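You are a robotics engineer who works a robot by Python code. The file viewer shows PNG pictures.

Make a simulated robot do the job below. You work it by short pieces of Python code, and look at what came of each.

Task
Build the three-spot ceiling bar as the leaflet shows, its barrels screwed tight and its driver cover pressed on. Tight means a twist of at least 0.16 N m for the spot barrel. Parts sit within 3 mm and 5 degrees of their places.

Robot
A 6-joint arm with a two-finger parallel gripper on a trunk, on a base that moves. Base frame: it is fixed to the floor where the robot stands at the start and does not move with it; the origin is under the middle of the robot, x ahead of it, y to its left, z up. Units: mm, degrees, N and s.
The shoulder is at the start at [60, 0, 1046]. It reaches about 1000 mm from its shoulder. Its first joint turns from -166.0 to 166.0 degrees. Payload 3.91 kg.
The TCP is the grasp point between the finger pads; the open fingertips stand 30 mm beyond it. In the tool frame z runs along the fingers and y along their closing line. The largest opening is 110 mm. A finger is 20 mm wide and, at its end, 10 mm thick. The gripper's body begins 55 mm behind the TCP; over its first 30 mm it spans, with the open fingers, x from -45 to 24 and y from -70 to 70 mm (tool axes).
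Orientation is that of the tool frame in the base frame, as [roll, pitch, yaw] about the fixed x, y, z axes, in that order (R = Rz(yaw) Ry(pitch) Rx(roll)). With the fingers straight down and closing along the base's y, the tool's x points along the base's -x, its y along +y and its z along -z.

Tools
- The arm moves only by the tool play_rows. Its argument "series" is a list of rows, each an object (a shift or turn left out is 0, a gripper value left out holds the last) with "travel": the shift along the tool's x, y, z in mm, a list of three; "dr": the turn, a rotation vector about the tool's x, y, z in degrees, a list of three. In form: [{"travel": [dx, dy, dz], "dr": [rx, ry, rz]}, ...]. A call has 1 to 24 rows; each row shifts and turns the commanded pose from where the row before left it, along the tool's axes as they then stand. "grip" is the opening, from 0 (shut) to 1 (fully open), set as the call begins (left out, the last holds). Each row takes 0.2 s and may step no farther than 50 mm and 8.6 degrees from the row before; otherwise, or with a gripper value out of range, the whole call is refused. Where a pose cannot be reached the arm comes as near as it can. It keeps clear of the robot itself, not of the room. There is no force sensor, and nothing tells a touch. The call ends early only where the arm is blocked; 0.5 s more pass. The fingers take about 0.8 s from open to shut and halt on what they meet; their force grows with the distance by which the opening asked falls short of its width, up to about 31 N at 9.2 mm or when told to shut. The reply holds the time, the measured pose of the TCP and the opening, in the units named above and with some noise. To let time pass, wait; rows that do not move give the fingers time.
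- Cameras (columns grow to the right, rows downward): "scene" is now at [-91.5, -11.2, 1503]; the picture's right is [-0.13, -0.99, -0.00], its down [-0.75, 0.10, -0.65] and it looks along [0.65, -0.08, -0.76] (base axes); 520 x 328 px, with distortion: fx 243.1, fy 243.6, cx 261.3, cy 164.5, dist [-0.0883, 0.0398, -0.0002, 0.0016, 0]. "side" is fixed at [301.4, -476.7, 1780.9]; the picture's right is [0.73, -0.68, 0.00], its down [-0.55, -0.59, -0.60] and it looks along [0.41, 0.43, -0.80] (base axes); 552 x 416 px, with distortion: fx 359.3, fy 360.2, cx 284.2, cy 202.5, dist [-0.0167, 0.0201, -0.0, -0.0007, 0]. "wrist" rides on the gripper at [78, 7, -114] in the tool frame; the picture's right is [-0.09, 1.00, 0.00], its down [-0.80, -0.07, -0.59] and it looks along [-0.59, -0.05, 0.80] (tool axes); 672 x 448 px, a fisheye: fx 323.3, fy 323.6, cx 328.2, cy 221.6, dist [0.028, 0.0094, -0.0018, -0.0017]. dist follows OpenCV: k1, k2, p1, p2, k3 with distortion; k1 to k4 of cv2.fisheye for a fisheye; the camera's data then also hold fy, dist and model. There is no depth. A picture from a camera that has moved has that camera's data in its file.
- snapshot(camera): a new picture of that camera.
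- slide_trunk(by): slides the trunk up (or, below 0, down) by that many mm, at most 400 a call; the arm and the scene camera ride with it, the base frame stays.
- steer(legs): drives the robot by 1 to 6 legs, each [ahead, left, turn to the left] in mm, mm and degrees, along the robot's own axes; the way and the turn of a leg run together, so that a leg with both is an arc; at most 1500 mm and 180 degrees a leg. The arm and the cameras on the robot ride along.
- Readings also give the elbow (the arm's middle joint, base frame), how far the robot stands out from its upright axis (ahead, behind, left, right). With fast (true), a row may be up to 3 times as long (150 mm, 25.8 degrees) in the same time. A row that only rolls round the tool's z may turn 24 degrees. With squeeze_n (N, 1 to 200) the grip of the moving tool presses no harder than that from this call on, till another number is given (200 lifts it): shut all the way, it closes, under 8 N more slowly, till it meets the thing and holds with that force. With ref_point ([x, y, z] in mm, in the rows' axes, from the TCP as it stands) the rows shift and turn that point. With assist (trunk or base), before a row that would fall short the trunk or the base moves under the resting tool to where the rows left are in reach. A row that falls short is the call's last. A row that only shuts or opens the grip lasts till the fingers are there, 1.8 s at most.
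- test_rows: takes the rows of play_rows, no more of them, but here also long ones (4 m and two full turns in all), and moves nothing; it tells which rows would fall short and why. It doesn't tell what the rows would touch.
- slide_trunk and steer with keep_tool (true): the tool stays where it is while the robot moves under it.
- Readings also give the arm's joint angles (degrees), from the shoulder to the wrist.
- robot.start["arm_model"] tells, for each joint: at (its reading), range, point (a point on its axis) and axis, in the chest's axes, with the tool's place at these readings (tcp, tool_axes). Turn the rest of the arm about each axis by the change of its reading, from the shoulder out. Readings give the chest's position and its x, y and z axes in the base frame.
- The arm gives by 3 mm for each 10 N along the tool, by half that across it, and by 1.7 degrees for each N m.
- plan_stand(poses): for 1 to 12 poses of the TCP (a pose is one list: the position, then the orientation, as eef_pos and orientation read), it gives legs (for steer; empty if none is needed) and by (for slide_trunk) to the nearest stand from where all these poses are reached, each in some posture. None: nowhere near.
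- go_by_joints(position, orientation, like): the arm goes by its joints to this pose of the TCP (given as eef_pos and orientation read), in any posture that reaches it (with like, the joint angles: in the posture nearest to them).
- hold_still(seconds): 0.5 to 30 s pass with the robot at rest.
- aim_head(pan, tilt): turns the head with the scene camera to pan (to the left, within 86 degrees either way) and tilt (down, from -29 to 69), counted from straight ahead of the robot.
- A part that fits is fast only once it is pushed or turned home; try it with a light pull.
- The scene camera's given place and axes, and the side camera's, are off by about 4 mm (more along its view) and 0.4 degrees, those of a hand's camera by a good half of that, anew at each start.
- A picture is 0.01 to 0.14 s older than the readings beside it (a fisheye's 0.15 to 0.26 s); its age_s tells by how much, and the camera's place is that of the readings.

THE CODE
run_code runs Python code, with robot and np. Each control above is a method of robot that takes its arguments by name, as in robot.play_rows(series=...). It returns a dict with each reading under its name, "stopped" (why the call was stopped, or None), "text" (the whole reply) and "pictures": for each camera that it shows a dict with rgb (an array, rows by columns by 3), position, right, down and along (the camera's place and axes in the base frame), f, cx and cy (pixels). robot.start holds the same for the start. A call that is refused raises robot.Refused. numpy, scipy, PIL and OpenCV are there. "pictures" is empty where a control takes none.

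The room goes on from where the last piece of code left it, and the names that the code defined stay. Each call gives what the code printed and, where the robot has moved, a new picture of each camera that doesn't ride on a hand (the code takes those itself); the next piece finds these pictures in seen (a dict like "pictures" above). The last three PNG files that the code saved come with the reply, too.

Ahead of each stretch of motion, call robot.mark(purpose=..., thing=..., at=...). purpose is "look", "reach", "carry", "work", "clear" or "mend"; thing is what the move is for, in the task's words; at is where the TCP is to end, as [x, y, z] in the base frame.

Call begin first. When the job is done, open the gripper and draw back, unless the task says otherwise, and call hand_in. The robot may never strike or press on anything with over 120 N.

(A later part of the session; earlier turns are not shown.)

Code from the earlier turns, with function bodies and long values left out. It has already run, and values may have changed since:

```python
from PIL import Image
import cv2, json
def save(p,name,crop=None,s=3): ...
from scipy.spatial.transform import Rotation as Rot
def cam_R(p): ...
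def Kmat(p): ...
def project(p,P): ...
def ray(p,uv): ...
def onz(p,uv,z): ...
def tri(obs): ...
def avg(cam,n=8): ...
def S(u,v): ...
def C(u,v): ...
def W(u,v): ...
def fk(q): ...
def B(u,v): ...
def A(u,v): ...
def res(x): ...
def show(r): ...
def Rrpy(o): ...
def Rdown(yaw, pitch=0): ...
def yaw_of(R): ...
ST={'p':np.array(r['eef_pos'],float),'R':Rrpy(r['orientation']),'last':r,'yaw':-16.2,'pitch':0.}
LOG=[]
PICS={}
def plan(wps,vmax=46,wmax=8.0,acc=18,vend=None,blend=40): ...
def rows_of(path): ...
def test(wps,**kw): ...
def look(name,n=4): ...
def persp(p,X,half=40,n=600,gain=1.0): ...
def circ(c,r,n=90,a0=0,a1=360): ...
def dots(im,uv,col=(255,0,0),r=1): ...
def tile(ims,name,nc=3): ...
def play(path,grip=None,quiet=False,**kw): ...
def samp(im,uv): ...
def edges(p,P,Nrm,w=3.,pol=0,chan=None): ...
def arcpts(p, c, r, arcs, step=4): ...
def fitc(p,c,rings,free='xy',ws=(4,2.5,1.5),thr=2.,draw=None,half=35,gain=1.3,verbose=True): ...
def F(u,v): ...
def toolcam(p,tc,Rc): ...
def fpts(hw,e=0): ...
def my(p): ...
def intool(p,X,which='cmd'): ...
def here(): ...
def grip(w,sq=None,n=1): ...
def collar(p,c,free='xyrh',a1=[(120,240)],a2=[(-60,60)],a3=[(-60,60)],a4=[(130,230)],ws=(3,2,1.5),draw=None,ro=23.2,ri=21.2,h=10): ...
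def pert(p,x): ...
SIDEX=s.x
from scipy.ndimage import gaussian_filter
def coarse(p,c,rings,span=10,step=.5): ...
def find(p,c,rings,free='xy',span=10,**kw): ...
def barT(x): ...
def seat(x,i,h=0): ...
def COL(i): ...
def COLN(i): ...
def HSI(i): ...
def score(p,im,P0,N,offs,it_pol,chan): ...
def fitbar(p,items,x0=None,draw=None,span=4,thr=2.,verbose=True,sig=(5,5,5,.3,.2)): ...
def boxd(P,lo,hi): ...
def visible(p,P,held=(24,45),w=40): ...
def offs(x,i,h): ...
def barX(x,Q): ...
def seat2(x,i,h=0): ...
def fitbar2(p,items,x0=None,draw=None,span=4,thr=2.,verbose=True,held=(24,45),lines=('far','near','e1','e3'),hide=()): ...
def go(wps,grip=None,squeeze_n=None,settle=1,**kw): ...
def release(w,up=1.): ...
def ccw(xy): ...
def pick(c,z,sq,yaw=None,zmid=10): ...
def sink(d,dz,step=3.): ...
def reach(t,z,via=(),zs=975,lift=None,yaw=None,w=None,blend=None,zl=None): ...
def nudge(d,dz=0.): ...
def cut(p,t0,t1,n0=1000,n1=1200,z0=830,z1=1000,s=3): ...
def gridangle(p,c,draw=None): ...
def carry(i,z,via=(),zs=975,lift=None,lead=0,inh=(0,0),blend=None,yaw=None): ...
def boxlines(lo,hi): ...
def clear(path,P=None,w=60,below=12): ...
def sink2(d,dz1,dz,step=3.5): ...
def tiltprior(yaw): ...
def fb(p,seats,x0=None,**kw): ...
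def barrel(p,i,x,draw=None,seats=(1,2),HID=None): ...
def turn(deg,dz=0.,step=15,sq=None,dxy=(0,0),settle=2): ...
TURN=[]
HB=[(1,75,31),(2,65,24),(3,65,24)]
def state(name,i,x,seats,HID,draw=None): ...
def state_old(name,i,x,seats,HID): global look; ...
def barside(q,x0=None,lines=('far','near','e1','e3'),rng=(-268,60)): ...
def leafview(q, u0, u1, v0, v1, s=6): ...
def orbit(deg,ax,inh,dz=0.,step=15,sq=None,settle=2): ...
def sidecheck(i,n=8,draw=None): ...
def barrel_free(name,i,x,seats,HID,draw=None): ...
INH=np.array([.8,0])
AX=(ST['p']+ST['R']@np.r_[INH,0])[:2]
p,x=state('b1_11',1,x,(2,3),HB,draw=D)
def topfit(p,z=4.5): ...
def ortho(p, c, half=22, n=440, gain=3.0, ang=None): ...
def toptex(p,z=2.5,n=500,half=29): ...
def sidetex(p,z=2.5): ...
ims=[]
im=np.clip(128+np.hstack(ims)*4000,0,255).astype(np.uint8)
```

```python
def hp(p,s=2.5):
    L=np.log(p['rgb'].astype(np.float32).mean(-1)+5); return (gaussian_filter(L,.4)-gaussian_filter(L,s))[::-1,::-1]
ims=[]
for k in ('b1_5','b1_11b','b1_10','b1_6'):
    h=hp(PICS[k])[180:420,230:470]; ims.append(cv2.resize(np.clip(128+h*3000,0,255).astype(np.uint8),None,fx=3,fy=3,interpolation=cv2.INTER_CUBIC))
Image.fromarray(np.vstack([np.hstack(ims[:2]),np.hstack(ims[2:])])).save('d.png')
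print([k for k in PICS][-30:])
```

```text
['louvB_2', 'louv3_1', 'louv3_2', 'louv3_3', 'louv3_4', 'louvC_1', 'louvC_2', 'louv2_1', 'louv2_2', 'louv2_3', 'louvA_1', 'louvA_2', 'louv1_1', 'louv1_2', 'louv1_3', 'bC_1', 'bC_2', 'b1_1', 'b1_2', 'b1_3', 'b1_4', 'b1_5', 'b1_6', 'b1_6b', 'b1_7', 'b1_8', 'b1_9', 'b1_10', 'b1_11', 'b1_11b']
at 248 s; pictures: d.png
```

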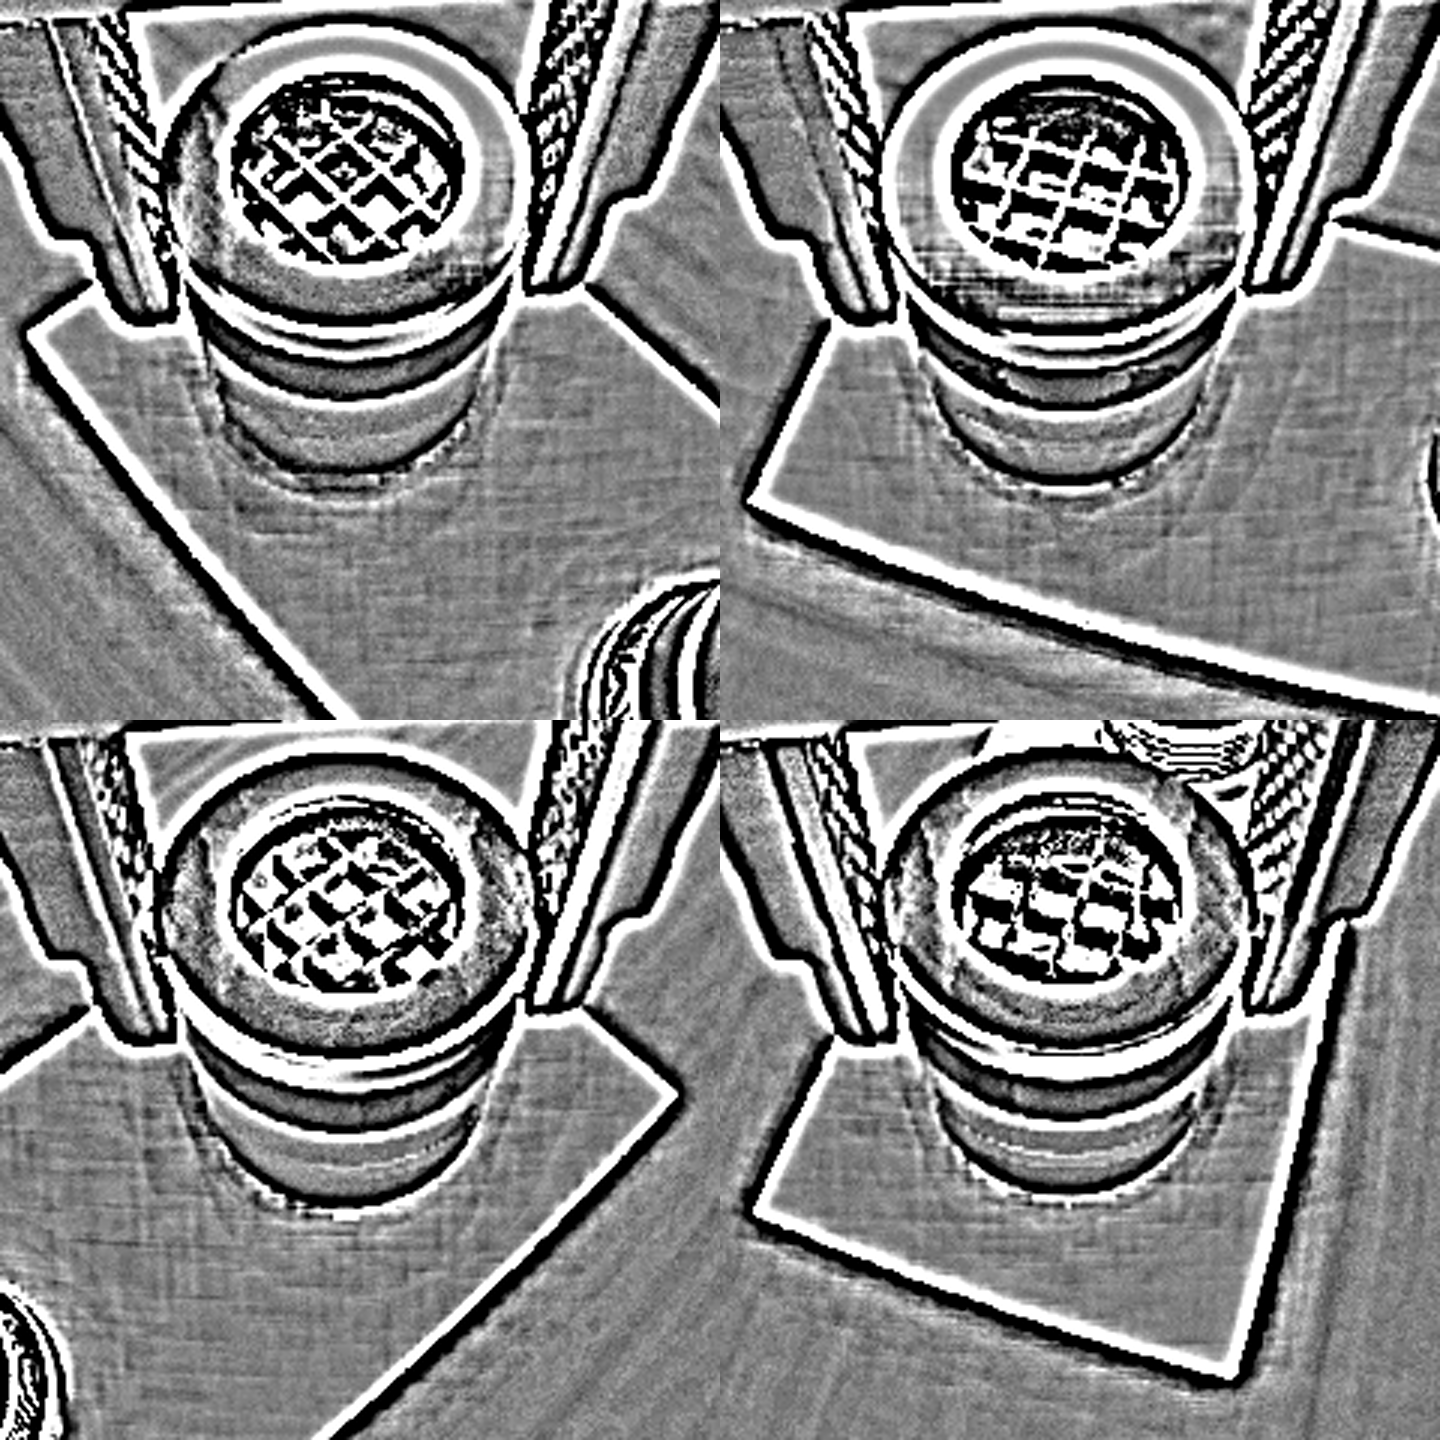

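```python
def depthview(keys,d=8.):
    ims=[]
    for k,z in keys:
        p=my(PICS[k]); c=topfit(p,z)
        im=ortho(p,c-[0,0,d]); cv2.drawMarker(im,(220,220),(255,0,0),cv2.MARKER_CROSS,30,1); cv2.putText(im,k,(5,20),0,.7,(0,255,0),2); ims.append(im)
        v=(p['position']-c)[:2]; a=np.radians(-18.4); ex=np.array([np.cos(a),np.sin(a)]); ey=np.array([-np.sin(a),np.cos(a)]); v/=np.linalg.norm(v)
        print(k,intool(p,c).round(2),'to camera (right,up)',np.round([-v@ey,v@ex],2))
    return ims
orbit(90,AX,INH,dz=-.5)
p,x=state('b1_12',1,x,(2,3),HB)
sidecheck(1)
Image.fromarray(np.hstack(depthview([('b1_6',4.5),('b1_12',2.5)]))).save('d.png')
```

```text
t 249.7 n 9 cmd [ 645.9 -102.8  923.8  -86.     0. ] err [-0.7  1.3  2.9] [ 0.11 -0.09 -0.1 ] w 55.7 q [23.3, 33.4, 0.0, 104.5, 0.2, 42.2, 46.5] chest [321.5, 217.3, 1046.3] stop None
bar [613.89, -197.0, 853.88, 18.67, -1.02, 0.49] res [((2, 0, 23.2), -0.19, 7), ((3, 0, 23.2), 0.28, 10), ('far', -0.06, 9), ('near', 0.02, 18), ('e1', 0.0, 24)]
yaw -86.0 in hand [-0.96  0.18  4.5 ] top on axis 70.76 miss [-0.62  0.01  0.01] tool over bar 71.69 axis in tool [ 1.22  0.82 16.7 ]
side: bar [ 613.39 -197.87   18.34] lower edge [np.float64(5.01)]
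b1_6 [-2.2   0.17  4.5 ] to camera (right,up) [-0.96 -0.28]
b1_12 [0.2  0.23 2.5 ] to camera (right,up) [-0.96 -0.28]
at 250 s; pictures: scene, side, b.png, d.png
```

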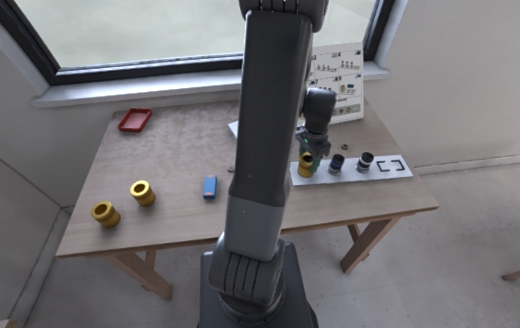

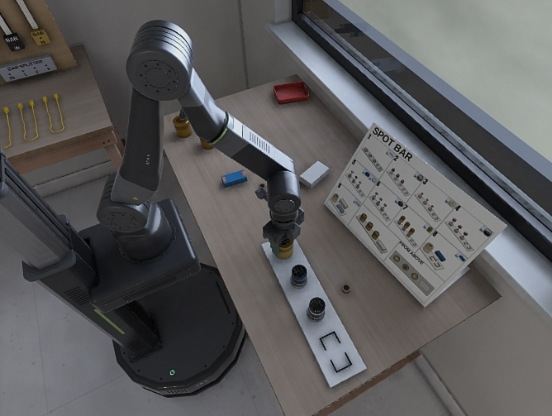

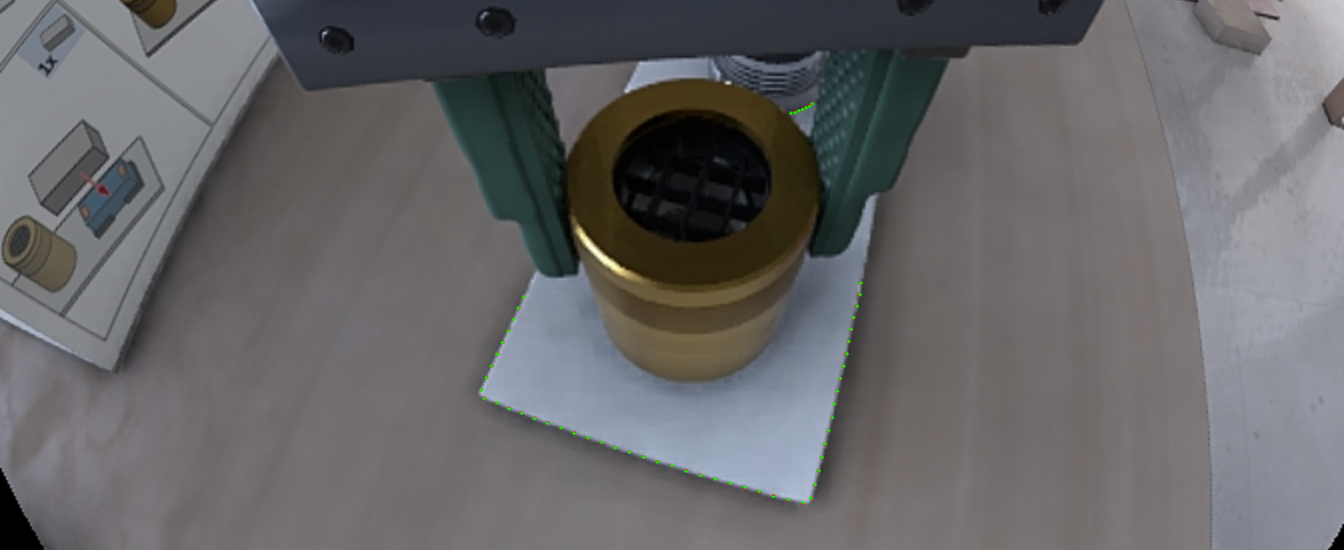

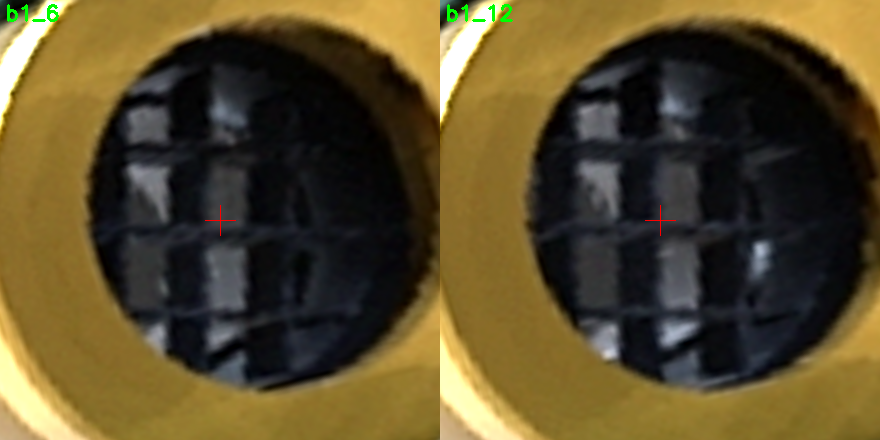

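```python
def dshift(a,b):
    out=[]
    for k,z in (a,b):
        p=my(PICS[k]); c=topfit(p,z); im=ortho(p,c-[0,0,8.],gain=3).astype(np.float32).mean(-1)
        im=np.log(im+20); out.append(gaussian_filter(im,2)-gaussian_filter(im,15))
    v=(p['position']-c); a_=np.radians(-18.4); ex=np.array([np.cos(a_),np.sin(a_)]); ey=np.array([-np.sin(a_),np.cos(a_)]); t=np.array([-v[:2]@ey,v[:2]@ex])/(v[2]+8)
    cx,cy=int(220-t[0]*80),int(220+t[1]*80); h=95; m=35
    T=out[0][cy-h:cy+h,cx-h:cx+h]; S=out[1][cy-h-m:cy+h+m,cx-h-m:cx+h+m]
    r=cv2.matchTemplate(S,T,cv2.TM_CCOEFF_NORMED); j,i=np.unravel_index(r.argmax(),r.shape); d=np.array([i-m,-(j-m)])/10
    print(a[0],'->',b[0],'corr',r.max().round(2),'shift',d,'sunk',(-d@t/(t@t)).round(2),'across',(d@[t[1],-t[0]]/np.linalg.norm(t)).round(2))
dshift(('b1_4',4.5),('b1_10',2.5)); dshift(('b1_6',4.5),('b1_12',2.5))
orbit(120,AX,INH,dz=-.6)
p,x=state('b1_13',1,x,(2,3),HB)
sidecheck(1)
dshift(('b1_7',4.5),('b1_13',2.5))
Image.fromarray(np.hstack(depthview([('b1_7',4.5),('b1_13',2.5)]))).save('d.png')
```

```text
b1_4 -> b1_10 corr 0.86 shift [-0.4 -0.7] sunk 1.22 across 0.19
b1_6 -> b1_12 corr 0.72 shift [1.  0.4] sunk 1.66 across 0.1
t 252.0 n 11 cmd [ 645.1 -101.6  923.2 -206.     0. ] err [-0.3  1.7  2. ] [-0.09 -0.18 -0.3 ] w 55.7 q [23.2, 33.2, 0.0, 105.1, 0.0, 41.5, 166.9] chest [321.3, 217.4, 1046.2] stop None
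bar [613.51, -196.8, 852.5, 18.97, 0.16, -0.73] res [((2, 0, 23.2), 0.12, 25), ((3, 0, 23.2), 0.09, 31), ('far', -0.01, 72), ('near', 0.11, 20), ('e1', 0.1, 11)]
yaw -206.0 in hand [-0.99 -0.06  4.5 ] top on axis 67.75 miss [0.19 0.31 0.  ] tool over bar 70.41 axis in tool [ 0.39  0.39 15.42]
side: bar [ 613.38 -197.87   18.34] lower edge [np.float64(3.05)]
b1_7 -> b1_13 corr 0.81 shift [-0.2 -1.2] sunk 1.88 across 0.09
b1_7 [-2.17  0.19  4.5 ] to camera (right,up) [0.23 0.97]
b1_13 [0.22 0.22 2.5 ] to camera (right,up) [0.24 0.97]
at 252 s; pictures: scene, side, b.png, d.png
```

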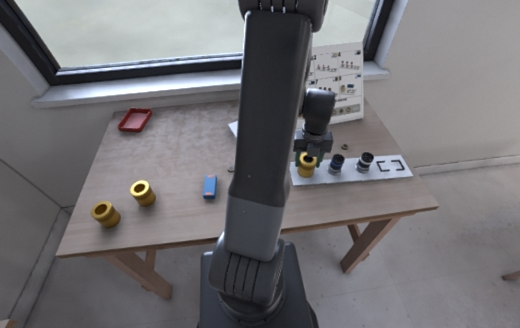

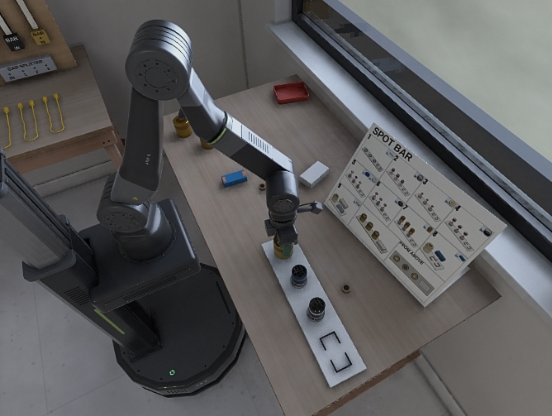

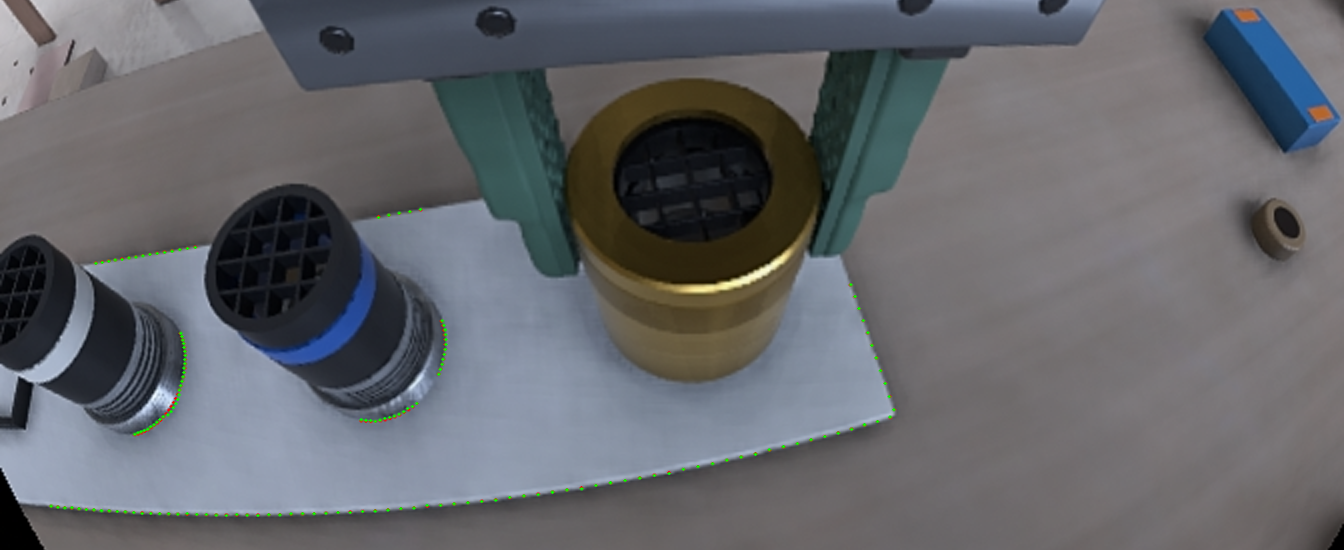

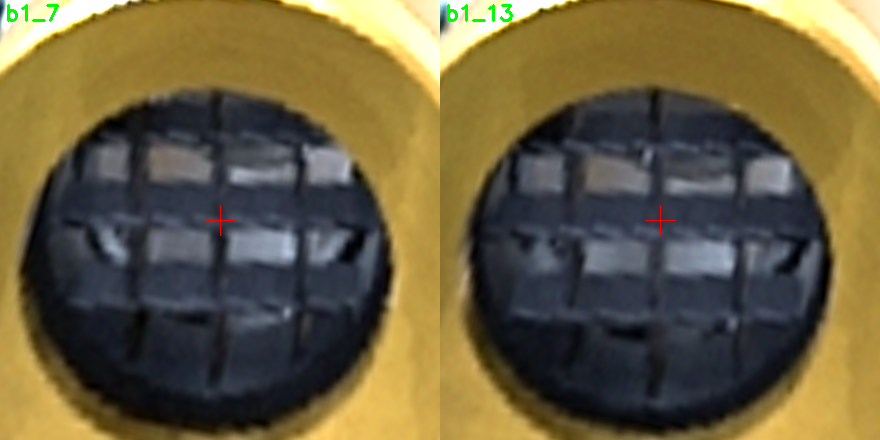

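```python
def windback(deg=330,w=67):
    P=ST['p'].copy(); y0=ST['yaw']; n=int(np.ceil(deg/23.5)); ww=np.r_[.5,np.ones(n-1),.5]; s=np.cumsum(ww)/ww.sum()
    pa=[np.r_[P,y0,0]]+[np.r_[P,y0+deg*f,0] for f in s]
    return play(pa,grip=w)
def barside_now():
    q=pert(avg('side',4),SIDEX); return barside(q,lines=('far','near','e3'))
REF=np.array([613.38,-197.87,18.34])
robot.mark(purpose='work',thing='spot barrel 1',at=[645.5,-101.5,921.5])
windback()
P=ST['p'].copy(); T=np.r_[AX-(Rdown(124)@np.r_[INH,0])[:2],P[2]]
play([np.r_[P+(T-P)*f,124,0] for f in (1,1)],grip=0,squeeze_n=4.5)
p,x=state('b1_14',1,x,(2,3),HB)
dshift(('b1_10',2.5),('b1_14',2.5))
```

```text
t 256.3 n 17 cmd [ 645.1 -101.6  923.2  124.     0. ] err [-0.3  1.7  1.7] [ 0.28 -0.05 -0.  ] w 66.7 q [23.2, 33.3, 0.0, 104.9, 0.1, 41.8, -163.6] chest [321.7, 217.4, 1046.2] stop None
t 258.9 n 2 cmd [ 645.4 -101.3  923.2  124.     0. ] err [-0.3  1.7  1. ] [0.03 0.14 0.3 ] w 55.6 q [23.1, 33.5, 0.0, 104.9, -0.1, 41.7, -163.5] chest [321.6, 217.3, 1046.2] stop None
bar [613.67, -196.36, 852.91, 18.81, 0.14, -0.59] res [((2, 0, 23.2), 0.07, 26), ((3, 0, 23.2), 0.22, 3), ('far', -0.0, 30), ('near', 0.0, 32), ('e1', -0.09, 5)]
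yaw 124.0 in hand [-2.31 -0.42  4.5 ] top on axis 69.14 miss [0.44 0.24 0.  ] tool over bar 70.04 axis in tool [ 0.24  0.24 15.04]
b1_10 -> b1_14 corr 0.72 shift [-1.  -1.3] sunk 2.5 across 0.17
at 259 s; pictures: scene, side, b.png
```

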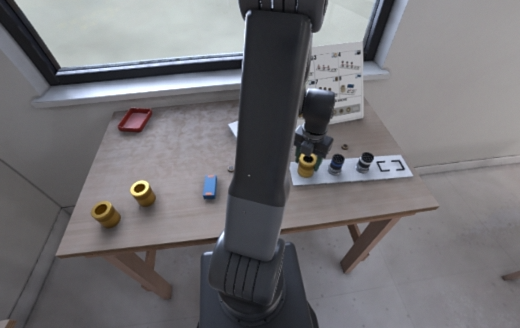

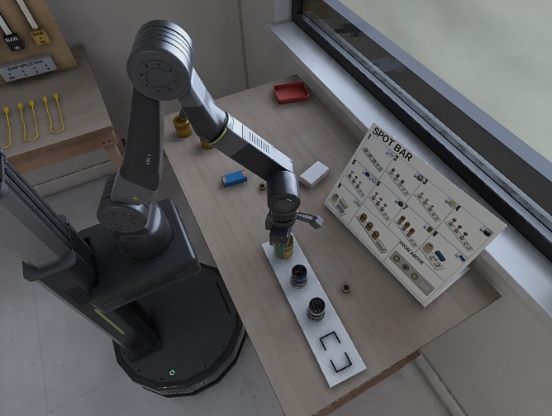

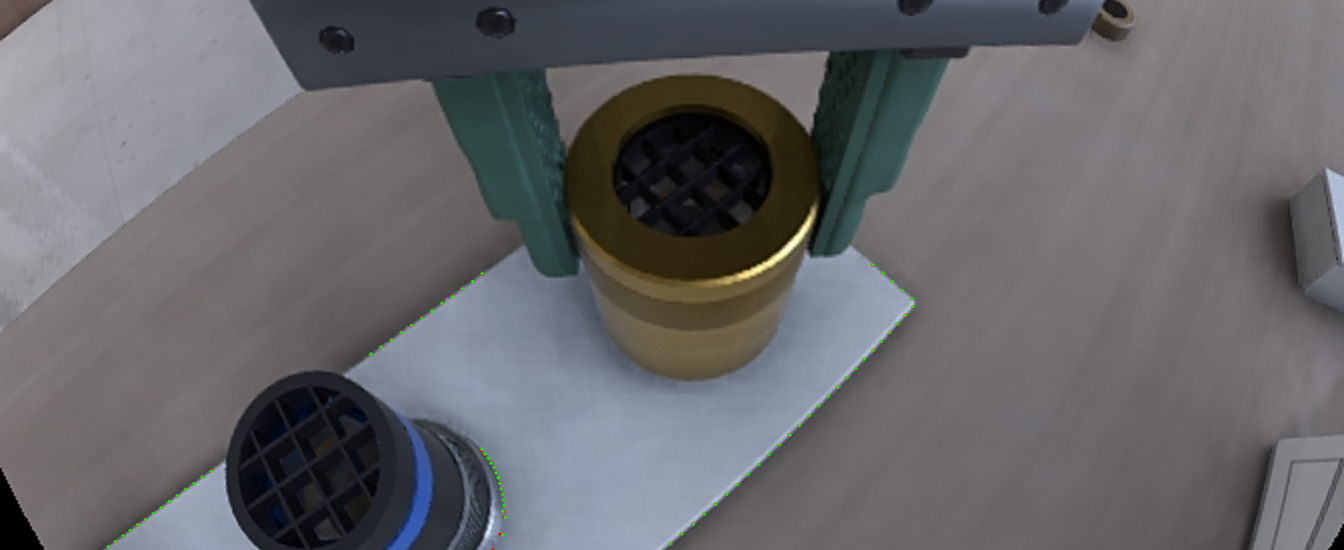

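```python
def stage(deg,name,i=1,seats=(2,3),HID=None,pitch=2.,sq=None,step=15):
    global x
    orbit(deg,AX,INH,dz=-pitch*deg/360,sq=sq,step=step)
    b=barside_now(); d=np.array(b)-REF
    p=my(look(name))
    try:
        x=fb(p,seats,x0=x,hide=HB if HID is None else HID,held=(31,70),verbose=False); print('   wrist bar',x.round(2),'axis in tool',intool(p,seat2(x,i,55)).round(2),'side d',d.round(2))
    except Exception as e: print('fit failed',e,'side d',d.round(2))
    assert abs(d[2])<.4,'bar turned'
    return p
stage(60,'b1_15'); stage(60,'b1_16'); dshift(('b1_11b',2.5),('b1_16',1.))
stage(90,'b1_17'); dshift(('b1_12',2.5),('b1_17',1.))
Image.fromarray(np.hstack(depthview([('b1_11b',2.5),('b1_16',1.),('b1_12',2.5),('b1_17',1.)]))).save('d.png')
```

```text
t 260.4 n 7 cmd [ 646.2 -101.3  922.9   64.     0. ] err [-0.5  1.4  1.3] [ 0.18 -0.09  0.2 ] w 55.6 q [23.2, 33.5, 0.0, 104.8, 0.3, 41.7, -103.8] chest [321.7, 217.3, 1046.3] stop None
   wrist bar [ 613.36 -196.82  853.46   19.14   -0.15   -0.09] axis in tool [ 0.87 -0.34 14.67] side d [0.08 0.02 0.02]
t 262.0 n 7 cmd [ 646.6 -101.9  922.5    4.     0. ] err [0.3 2.  1.2] [ 0.01 -0.2   0.  ] w 55.6 q [23.1, 33.5, 0.0, 104.9, 0.2, 41.4, -43.4] chest [321.7, 217.1, 1046.2] stop None
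   wrist bar [ 613.23 -196.99  854.86   18.96   -0.64    0.68] axis in tool [ 0.12 -0.13 13.79] side d [0.09 0.01 0.03]
b1_11b -> b1_16 corr 0.93 shift [-0.2  1. ] sunk 1.55 across -0.09
t 263.8 n 9 cmd [ 645.9 -102.8  922.   -86.     0. ] err [-0.4  1.5  0.9] [ 0.1   0.01 -0.1 ] w 55.8 q [23.1, 33.7, 0.0, 104.8, -0.1, 41.5, 46.9] chest [321.3, 217.3, 1046.3] stop None
   wrist bar [ 613.68 -197.2   854.66   18.83   -0.84    0.51] axis in tool [ 0.77  0.83 13.85] side d [0.06 0.02 0.02]
b1_12 -> b1_17 corr 0.75 shift [0.9 0.3] sunk 1.45 across 0.04
b1_11b [0.1  0.16 2.5 ] to camera (right,up) [ 0.28 -0.96]
b1_16 [-0.21  0.18  1.  ] to camera (right,up) [ 0.28 -0.96]
b1_12 [0.2  0.23 2.5 ] to camera (right,up) [-0.96 -0.28]
b1_17 [-0.09  0.15  1.  ] to camera (right,up) [-0.96 -0.28]
at 264 s; pictures: scene, side, d.png
```

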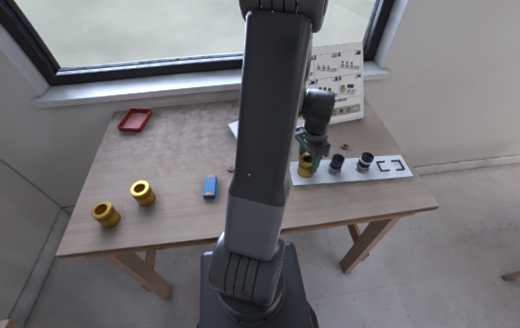

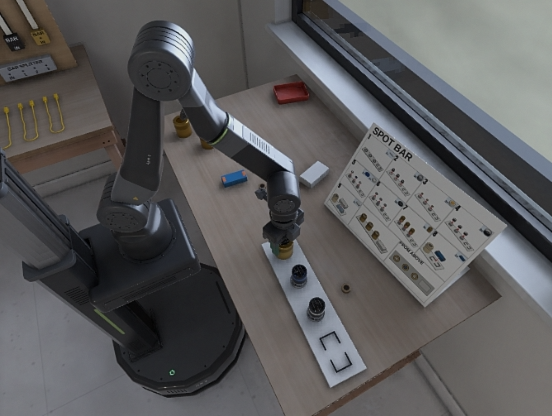

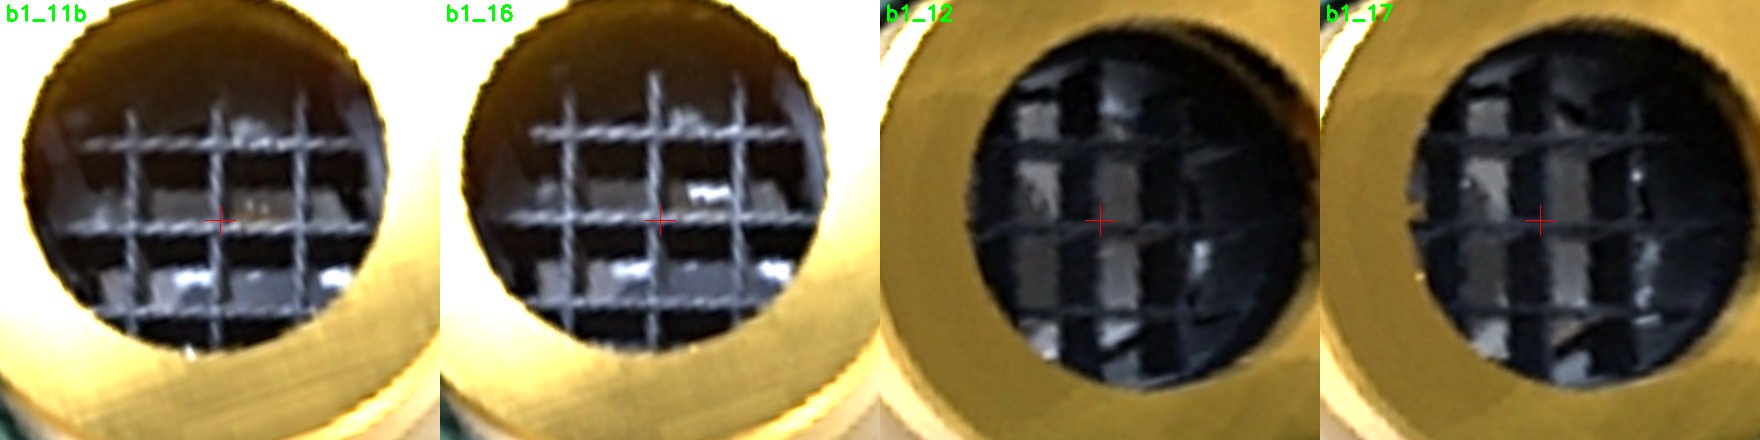

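```python
stage(60,'b1_18'); p=stage(60,'b1_19'); dshift(('b1_13',2.5),('b1_19',1.)); sidecheck(1)
Image.fromarray(np.hstack(depthview([('b1_7',4.5),('b1_13',2.5),('b1_19',1.)]))).save('d.png')
save(p['rgb'][::-1,::-1],'w.png',s=2)
```

```text
t 265.4 n 7 cmd [ 645.2 -102.4  921.7 -146.     0. ] err [0.3 1.5 0.5] [0.  0.  0.1] w 55.8 q [23.2, 33.6, 0.0, 104.9, 0.0, 41.4, 106.5] chest [321.7, 217.1, 1046.2] stop None
   wrist bar [ 613.48 -196.91  855.05   18.67   -0.83    0.02] axis in tool [ 1.03 -0.5  13.11] side d [0.08 0.02 0.02]
t 266.9 n 7 cmd [ 645.1 -101.6  921.4 -206.     0. ] err [-0.6  1.1  0.5] [ 0.  -0.   0.1] w 55.8 q [23.2, 33.7, 0.0, 105.0, 0.0, 41.3, 166.5] chest [321.6, 217.2, 1046.3] stop None
   wrist bar [ 613.37 -196.72  853.73   18.91    0.04   -1.07] axis in tool [-0.22  0.32 12.58] side d [0.04 0.02 0.02]
b1_13 -> b1_19 corr 0.82 shift [-0.1 -1.1] sunk 1.67 across 0.16
side: bar [ 613.43 -197.84   18.36] lower edge [np.float64(1.15)]
b1_7 [-2.17  0.19  4.5 ] to camera (right,up) [0.23 0.97]
b1_13 [0.22 0.22 2.5 ] to camera (right,up) [0.24 0.97]
b1_19 [-0.09  0.24  1.  ] to camera (right,up) [0.24 0.97]
at 267 s; pictures: scene, side, d.png, w.png
```

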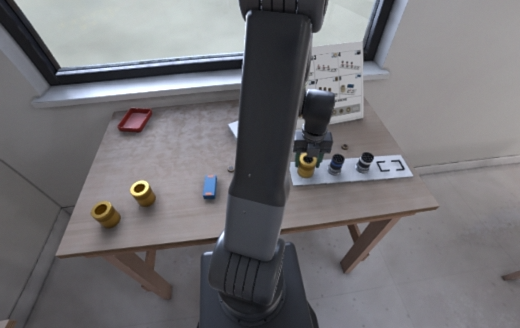

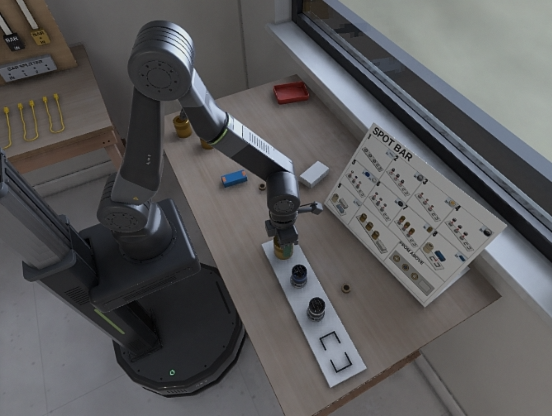

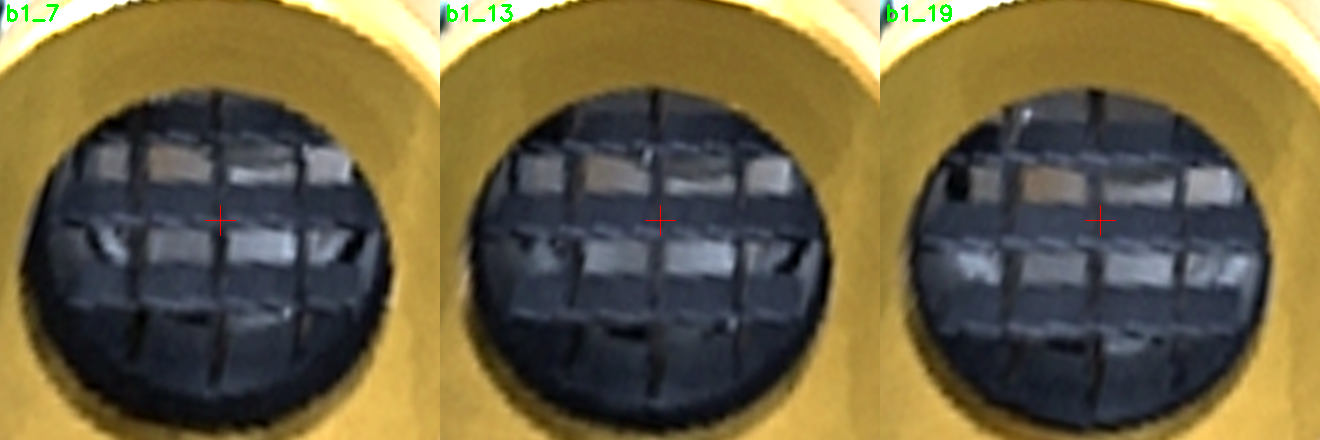

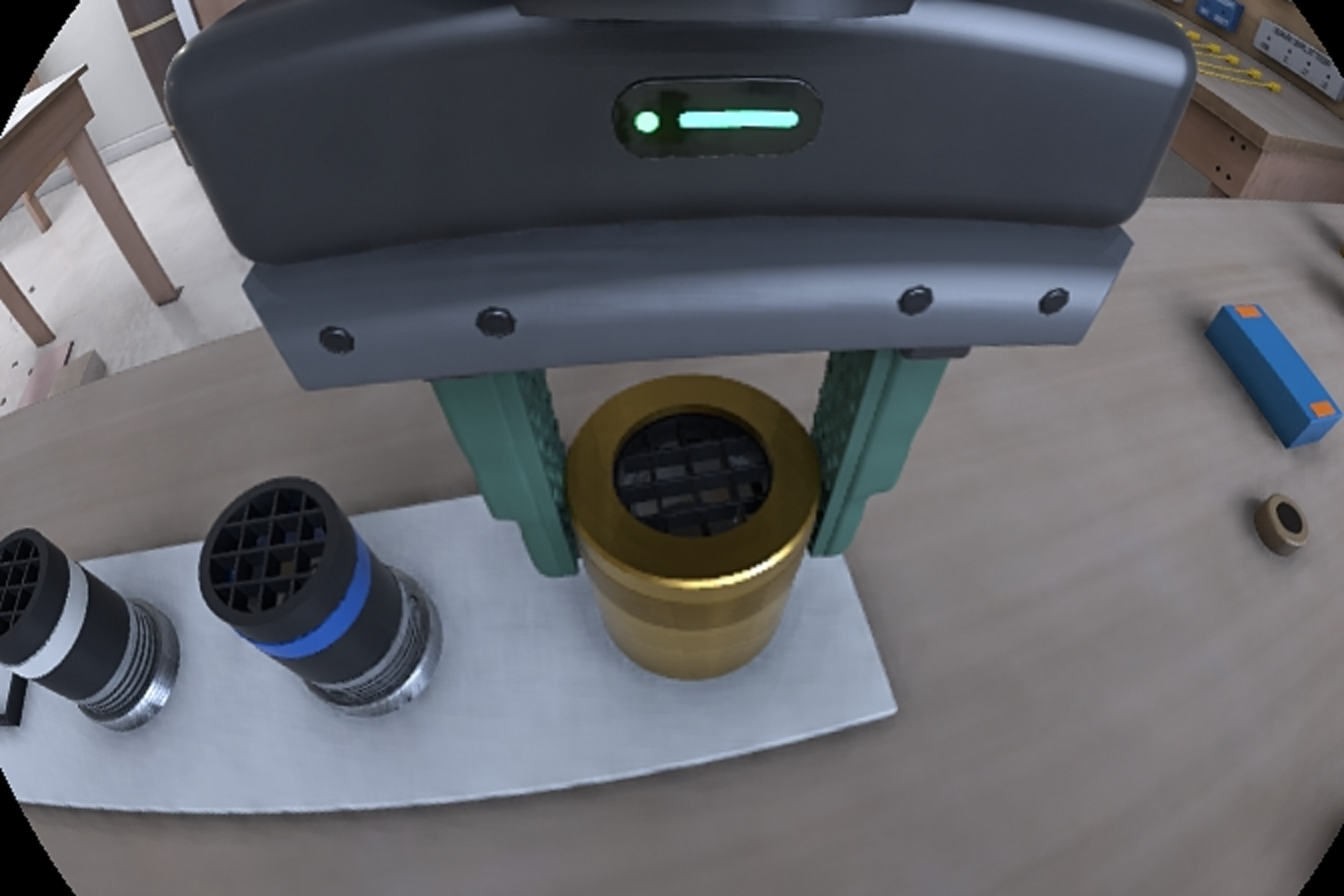

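```python
def bgmask(p):
    m=np.zeros((448,672),np.uint8); m[200:,:]=1   # in the flipped picture: under the gripper's body
    m[100:200,:100]=1; m[100:200,590:]=1
    m[:345,205:485]=0
    return m[::-1,::-1]
def twist(ka,kb,verbose=True):
    a,b=my(PICS[ka]),my(PICS[kb]); c=np.r_[a['cmd'][0][:2],850.]
    n=600; half=240; g=np.linspace(-half,half,n); U,V=np.meshgrid(g,g); P=(c+np.stack([U,V,0*U],-1)).reshape(-1,3)
    out=[]
    for p in (a,b):
        uv=project(p,P).reshape(n,n,2).astype(np.float32)
        L=np.log(p['rgb'].astype(np.float32).mean(-1)+10); im=cv2.remap(L,uv[...,0],uv[...,1],cv2.INTER_CUBIC)
        m=cv2.remap(np.ascontiguousarray(bgmask(p)),uv[...,0],uv[...,1],cv2.INTER_NEAREST)>0
        out.append((gaussian_filter(im,1.)-gaussian_filter(im,6),m))
    m=out[0][1]&out[1][1]
    Pw=P.reshape(n,n,3)
    # leave out what stands up, and what lies beyond the table's front edge
    cam=a['position']
    for ctr,hh,rr in [(seat2(x,i,0),70,34) for i in (1,2,3)]+[(np.array([712.3,210.6,848]),24,55),(np.array([757,116,848]),15,22),(np.array([693,-300,848]),15,22),(np.array([918,38,848]),30,65)]:
        for z in np.arange(0,hh+1,8.):
            s=(ctr[2]+z-cam[2])/(850-cam[2]); m&=np.linalg.norm((cam+(Pw-cam)*s-ctr)[...,:2],axis=-1)>rr
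    a_=np.radians(-18.4); u=(Pw[...,0]-614)*np.cos(a_)+(Pw[...,1]+197)*np.sin(a_); m&=(u>-75)&(u<200)
    m=cv2.erode(m.astype(np.uint8),np.ones((9,9),np.uint8))
    A,B=out[0][0],out[1][0]; gy,gx=np.gradient(A); ok=m>0; s=2*half/(n-1)
    X,Y=U[ok]/s,V[ok]/s; th=np.zeros(4)
    for it in range(15):
        xs=(n-1)/2+X+th[0]+th[3]*X-th[2]*Y; ys=(n-1)/2+Y+th[1]+th[3]*Y+th[2]*X
        from scipy.ndimage import map_coordinates
        r=map_coordinates(B,[ys,xs],order=1)-A[ok]; J=np.c_[gx[ok],gy[ok],-gx[ok]*Y+gy[ok]*X,gx[ok]*X+gy[ok]*Y]
        w=1/(1+(r/.03)**2); th-=np.linalg.lstsq(J*w[:,None],r*w,rcond=None)[0]
    if verbose: print(ka,'->',kb,'extra lag deg',(-np.degrees(th[2])).round(3),'shift',(th[:2]*s).round(2),'scale',th[3].round(4),'rms',r.std().round(4),'of',A[ok].std().round(4))
    return -np.degrees(th[2])
for a_,b_ in (('b1_13','b1_19'),('b1_7','b1_13'),('b1_7','b1_8'),('b1_11b','b1_16'),('b1_12','b1_17'),('b1_6','b1_12'),('b1_10','b1_14'),('b1_9','b1_10'),('b1_4','b1_10')): twist(a_,b_)
```

```text
b1_13 -> b1_19 extra lag deg -0.039 shift [-0.86 -0.54] scale 0.0047 rms 0.0344 of 0.1176
b1_7 -> b1_13 extra lag deg -0.18 shift [-1.02  1.78] scale 0.0036 rms 0.0664 of 0.0623
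b1_7 -> b1_8 extra lag deg -0.444 shift [-3.56 -2.9 ] scale 0.0204 rms 0.043 of 0.1237
b1_11b -> b1_16 extra lag deg 0.202 shift [ 0.72 -0.92] scale 0.0073 rms 0.0891 of 0.1328
b1_12 -> b1_17 extra lag deg -0.101 shift [ 0.18 -0.71] scale 0.0075 rms 0.0113 of 0.1351
b1_6 -> b1_12 extra lag deg -0.092 shift [ 0.52 -0.54] scale 0.0003 rms 0.0443 of 0.1232
b1_10 -> b1_14 extra lag deg 0.043 shift [-0.44  0.12] scale 0.0023 rms 0.0086 of 0.0913
b1_9 -> b1_10 extra lag deg 0.19 shift [0.09 1.12] scale 0.0058 rms 0.0141 of 0.0851
b1_4 -> b1_10 extra lag deg 0.318 shift [2.04 2.95] scale 0.0061 rms 0.0114 of 0.0714
at 267 s; pictures: none, as the robot has not moved
```

```python
robot.mark(purpose='work',thing='spot barrel 1',at=[645.5,-101.5,920.5])
windback()
P=ST['p'].copy(); T=np.r_[AX-(Rdown(124)@np.r_[INH,0])[:2],P[2]]
play([np.r_[P+(T-P)*f,124,0] for f in (1,1)],grip=0,squeeze_n=5)
p=my(look('b1_20')); print(intool(p,topfit(p,1.)).round(2)); dshift(('b1_14',1.),('b1_20',1.)); twist('b1_14','b1_20')
stage(60,'b1_21'); dshift(('b1_15',1.),('b1_21',1.)); t1=twist('b1_15','b1_21')
if t1<.3:
    stage(60,'b1_22'); dshift(('b1_16',1.),('b1_22',1.)); twist('b1_16','b1_22')
```

```text
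t 271.0 n 17 cmd [ 645.1 -101.6  921.4  124.     0. ] err [-0.3  1.6  0.4] [0.39 0.14 0.1 ] w 66.8 q [23.2, 33.7, 0.0, 104.8, 0.2, 41.7, -163.6] chest [321.7, 217.4, 1046.2] stop None
t 272.8 n 2 cmd [ 645.4 -101.3  921.4  124.     0. ] err [-0.6  1.   0.4] [-0.  0.  0.] w 55.9 q [23.1, 33.7, 0.0, 105.0, -0.1, 41.3, -163.2] chest [321.7, 217.1, 1046.2] stop None
[-0.27  0.26  1.  ]
b1_14 -> b1_20 corr 0.73 shift [-0.9 -1.1] sunk 2.16 across 0.11
b1_14 -> b1_20 extra lag deg 0.019 shift [ 0.16 -0.16] scale -0.0031 rms 0.0068 of 0.0914
t 274.3 n 7 cmd [ 646.2 -101.3  921.    64.     0. ] err [-0.5  0.8  1. ] [0.  0.  0.2] w 55.9 q [23.1, 33.7, 0.0, 104.9, 0.0, 41.3, -103.4] chest [321.7, 217.1, 1046.2] stop None
   wrist bar [ 613.76 -196.86  853.99   18.91   -0.66    0.01] axis in tool [ 0.28 -0.35 13.2 ] side d [0.08 0.05 0.03]
b1_15 -> b1_21 corr 0.88 shift [-1.3  0.4] sunk 2.07 across -0.08
b1_15 -> b1_21 extra lag deg 0.064 shift [ 0.23 -0.06] scale 0.0005 rms 0.0458 of 0.104
t 276.0 n 7 cmd [ 646.6 -101.9  920.7    4.     0. ] err [1.1 0.7 1.2] [ 0.11 -0.19  0.2 ] w 55.9 q [23.0, 33.8, 0.0, 104.9, 0.2, 41.1, -43.6] chest [321.7, 217.1, 1046.2] stop None
   wrist bar [ 612.76 -197.08  854.87   18.78   -0.58    0.7 ] axis in tool [ 0.9  -0.12 11.84] side d [0.01 0.05 0.  ]
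b1_16 -> b1_22 corr 0.92 shift [-0.4  1.2] sunk 1.94 across 0.05
b1_16 -> b1_22 extra lag deg -0.154 shift [-0.34  1.53] scale -0.0031 rms 0.0098 of 0.1323
at 276 s; pictures: scene, side
```

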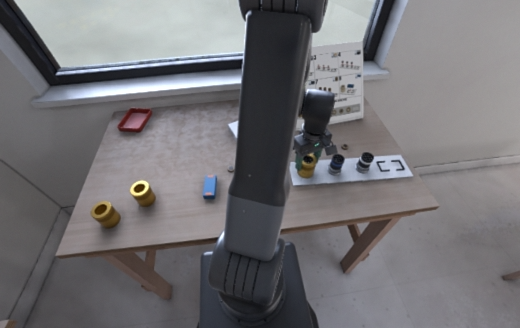

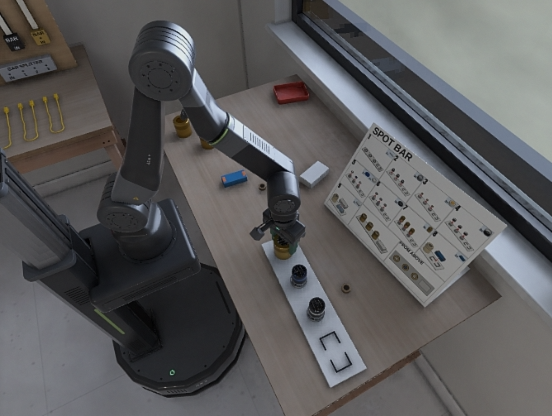

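```python
stage(90,'b1_23'); dshift(('b1_17',1.),('b1_23',1.)); t1=twist('b1_17','b1_23')
if t1<.3:
    stage(60,'b1_24'); dshift(('b1_18',1.),('b1_24',1.)); t1=twist('b1_18','b1_24')
print(ST['yaw'])
```

```text
t 277.9 n 9 cmd [ 645.9 -102.8  920.2  -86.     0. ] err [0.3 1.1 1.7] [0.4  0.03 0.3 ] w 55.9 q [23.3, 34.0, 0.0, 104.5, 0.4, 41.8, 45.8] chest [321.5, 217.5, 1046.3] stop None
   wrist bar [ 612.82 -196.89  854.16   19.36   -0.86    0.52] axis in tool [ 0.78  0.85 12.55] side d [0.17 0.52 0.06]
b1_17 -> b1_23 corr 0.87 shift [1.  0.2] sunk 1.56 across -0.09
b1_17 -> b1_23 extra lag deg -0.048 shift [0.35 0.26] scale -0.004 rms 0.0129 of 0.1353
t 279.4 n 7 cmd [ 645.2 -102.4  919.9 -146.     0. ] err [-0.3  1.4  0.5] [ 0.14 -0.03  0.2 ] w 55.9 q [23.2, 33.9, 0.0, 105.0, 0.1, 41.0, 106.3] chest [321.7, 217.4, 1046.2] stop None
   wrist bar [ 612.19 -196.33  854.94   19.49   -0.66   -0.02] axis in tool [ 1.02 -0.48 11.09] side d [0.34 0.73 0.14]
b1_18 -> b1_24 corr 0.68 shift [ 0.7 -0.7] sunk 1.51 across -0.02
b1_18 -> b1_24 extra lag deg -0.011 shift [0.73 0.21] scale -0.0097 rms 0.0225 of 0.1156
-146.0
at 279 s; pictures: scene, side
```

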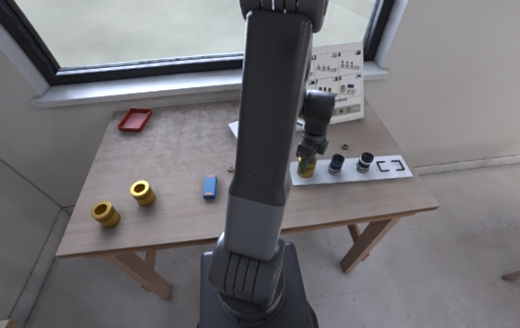

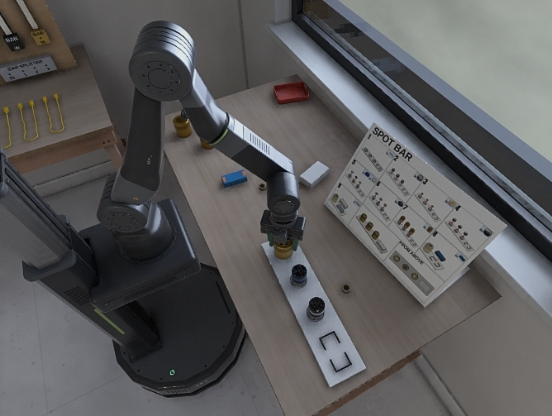

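```python
def bgmask(p):
    m=np.zeros((448,672),np.uint8); m[205:,:]=1
    m[100:205,:100]=1; m[100:205,590:]=1
    m[:348,205:485]=0
    yy,xx=np.mgrid[:448,:672]; m[np.hypot(xx-343,yy-226)>335]=0; m[-4:]=0; m[:,:4]=0; m[:,-4:]=0
    return m[::-1,::-1]
def twist(ka,kb,verbose=True,draw=None):
    from scipy.ndimage import map_coordinates
    a,b=my(PICS[ka]),my(PICS[kb]); c=np.r_[a['cmd'][0][:2],850.]
    n=600; half=240; g=np.linspace(-half,half,n); U,V=np.meshgrid(g,g); P=(c+np.stack([U,V,0*U],-1)).reshape(-1,3)
    out=[]
    for p in (a,b):
        uv=project(p,P).reshape(n,n,2).astype(np.float32)
        L=np.log(p['rgb'].astype(np.float32).mean(-1)+10); im=cv2.remap(L,uv[...,0],uv[...,1],cv2.INTER_CUBIC,borderMode=cv2.BORDER_REPLICATE)
        m=cv2.remap(np.ascontiguousarray(bgmask(p)),uv[...,0],uv[...,1],cv2.INTER_NEAREST)>0
        out.append((gaussian_filter(im,1.2)-gaussian_filter(im,4),m))
    m=out[0][1]&out[1][1]; Pw=P.reshape(n,n,3); cam=a['position']
    for ctr,hh,rr in [(seat2(x,i,0),70,34) for i in (1,2,3)]+[(np.array([712.3,210.6,848]),24,55),(np.array([757,116,848]),15,22),(np.array([693,-300,848]),15,22),(np.array([918,38,848]),30,65)]:
        for z in np.arange(0,hh+1,8.):
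            s=(ctr[2]+z-cam[2])/(850-cam[2]); m&=np.linalg.norm((cam+(Pw-cam)*s-ctr)[...,:2],axis=-1)>rr
    a_=np.radians(-18.4); u=(Pw[...,0]-614)*np.cos(a_)+(Pw[...,1]+197)*np.sin(a_); m&=(u>-85)&(u<170)
    m=cv2.erode(m.astype(np.uint8),np.ones((17,17),np.uint8))
    A,B=out[0][0],out[1][0]; gy,gx=np.gradient(A); ok=m>0; s=2*half/(n-1)
    X,Y=U[ok]/s,V[ok]/s; th=np.zeros(4)
    for it in range(25):
        xs=(n-1)/2+X+th[0]+th[3]*X-th[2]*Y; ys=(n-1)/2+Y+th[1]+th[3]*Y+th[2]*X
        r=map_coordinates(B,[ys,xs],order=1)-A[ok]; J=np.c_[gx[ok],gy[ok],-gx[ok]*Y+gy[ok]*X,gx[ok]*X+gy[ok]*Y]
        w=1/(1+(r/.05)**2); th-=np.linalg.lstsq(J*w[:,None],r*w,rcond=None)[0]
    if verbose: print(ka,'->',kb,'extra lag deg',(-np.degrees(th[2])).round(3),'shift',(th[:2]*s).round(2),'scale',th[3].round(4),'rms',r.std().round(4),'of',A[ok].std().round(4))
    if draw is not None: draw.append(np.clip(128+1500*np.stack([A*m,B*m,B*m],-1),0,255).astype(np.uint8))
    return -np.degrees(th[2])
D=[]
for a_,b_ in (('b1_13','b1_19'),('b1_7','b1_8'),('b1_11b','b1_16'),('b1_12','b1_17'),('b1_10','b1_14'),('b1_9','b1_10'),('b1_15','b1_21')): twist(a_,b_)
for a_,b_ in (('b1_16','b1_22'),('b1_17','b1_23'),('b1_18','b1_24')): twist(a_,b_,draw=D)
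Image.fromarray(np.hstack(D)).save('d.png')
Image.fromarray(np.hstack(depthview([('b1_17',1.),('b1_23',1.),('b1_18',1.),('b1_24',1.)]))).save('e.png')
save(PICS['b1_24']['rgb'][::-1,::-1],'w.png',s=2); sidecheck(1)
```

```text
b1_13 -> b1_19 extra lag deg -0.051 shift [-1.15 -0.64] scale 0.0077 rms 0.0047 of 0.0395
b1_7 -> b1_8 extra lag deg -0.292 shift [-4.31 -2.15] scale 0.0214 rms 0.0064 of 0.0389
b1_11b -> b1_16 extra lag deg 0.209 shift [ 0.83 -0.59] scale 0.0062 rms 0.0055 of 0.0549
b1_12 -> b1_17 extra lag deg 0.119 shift [ 0.01 -0.75] scale 0.0059 rms 0.004 of 0.0352
b1_10 -> b1_14 extra lag deg -0.104 shift [-0.52  0.61] scale 0.0042 rms 0.0035 of 0.0199
b1_9 -> b1_10 extra lag deg 0.61 shift [ 0.38 -0.06] scale -0.0035 rms 0.003 of 0.02
b1_15 -> b1_21 extra lag deg -0.078 shift [0.11 0.  ] scale -0.0 rms 0.0031 of 0.0313
b1_16 -> b1_22 extra lag deg -0.167 shift [-0.59  0.61] scale -0.0007 rms 0.0052 of 0.055
b1_17 -> b1_23 extra lag deg 0.624 shift [-0.02  0.33] scale -0.0046 rms 0.0033 of 0.0348
b1_18 -> b1_24 extra lag deg 0.735 shift [-0.01  0.08] scale 0.0008 rms 0.0038 of 0.0263
b1_17 [-0.09  0.15  1.  ] to camera (right,up) [-0.96 -0.28]
b1_23 [0.23 0.19 1.  ] to camera (right,up) [-0.96 -0.28]
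b1_18 [-0.12  0.22  1.  ] to camera (right,up) [-0.72  0.69]
b1_24 [-0.28  0.12  1.  ] to camera (right,up) [-0.72  0.69]
side: bar [ 613.7  -197.15   18.47] lower edge [np.float64(3.15)]
at 279 s; pictures: d.png, e.png, w.png
```

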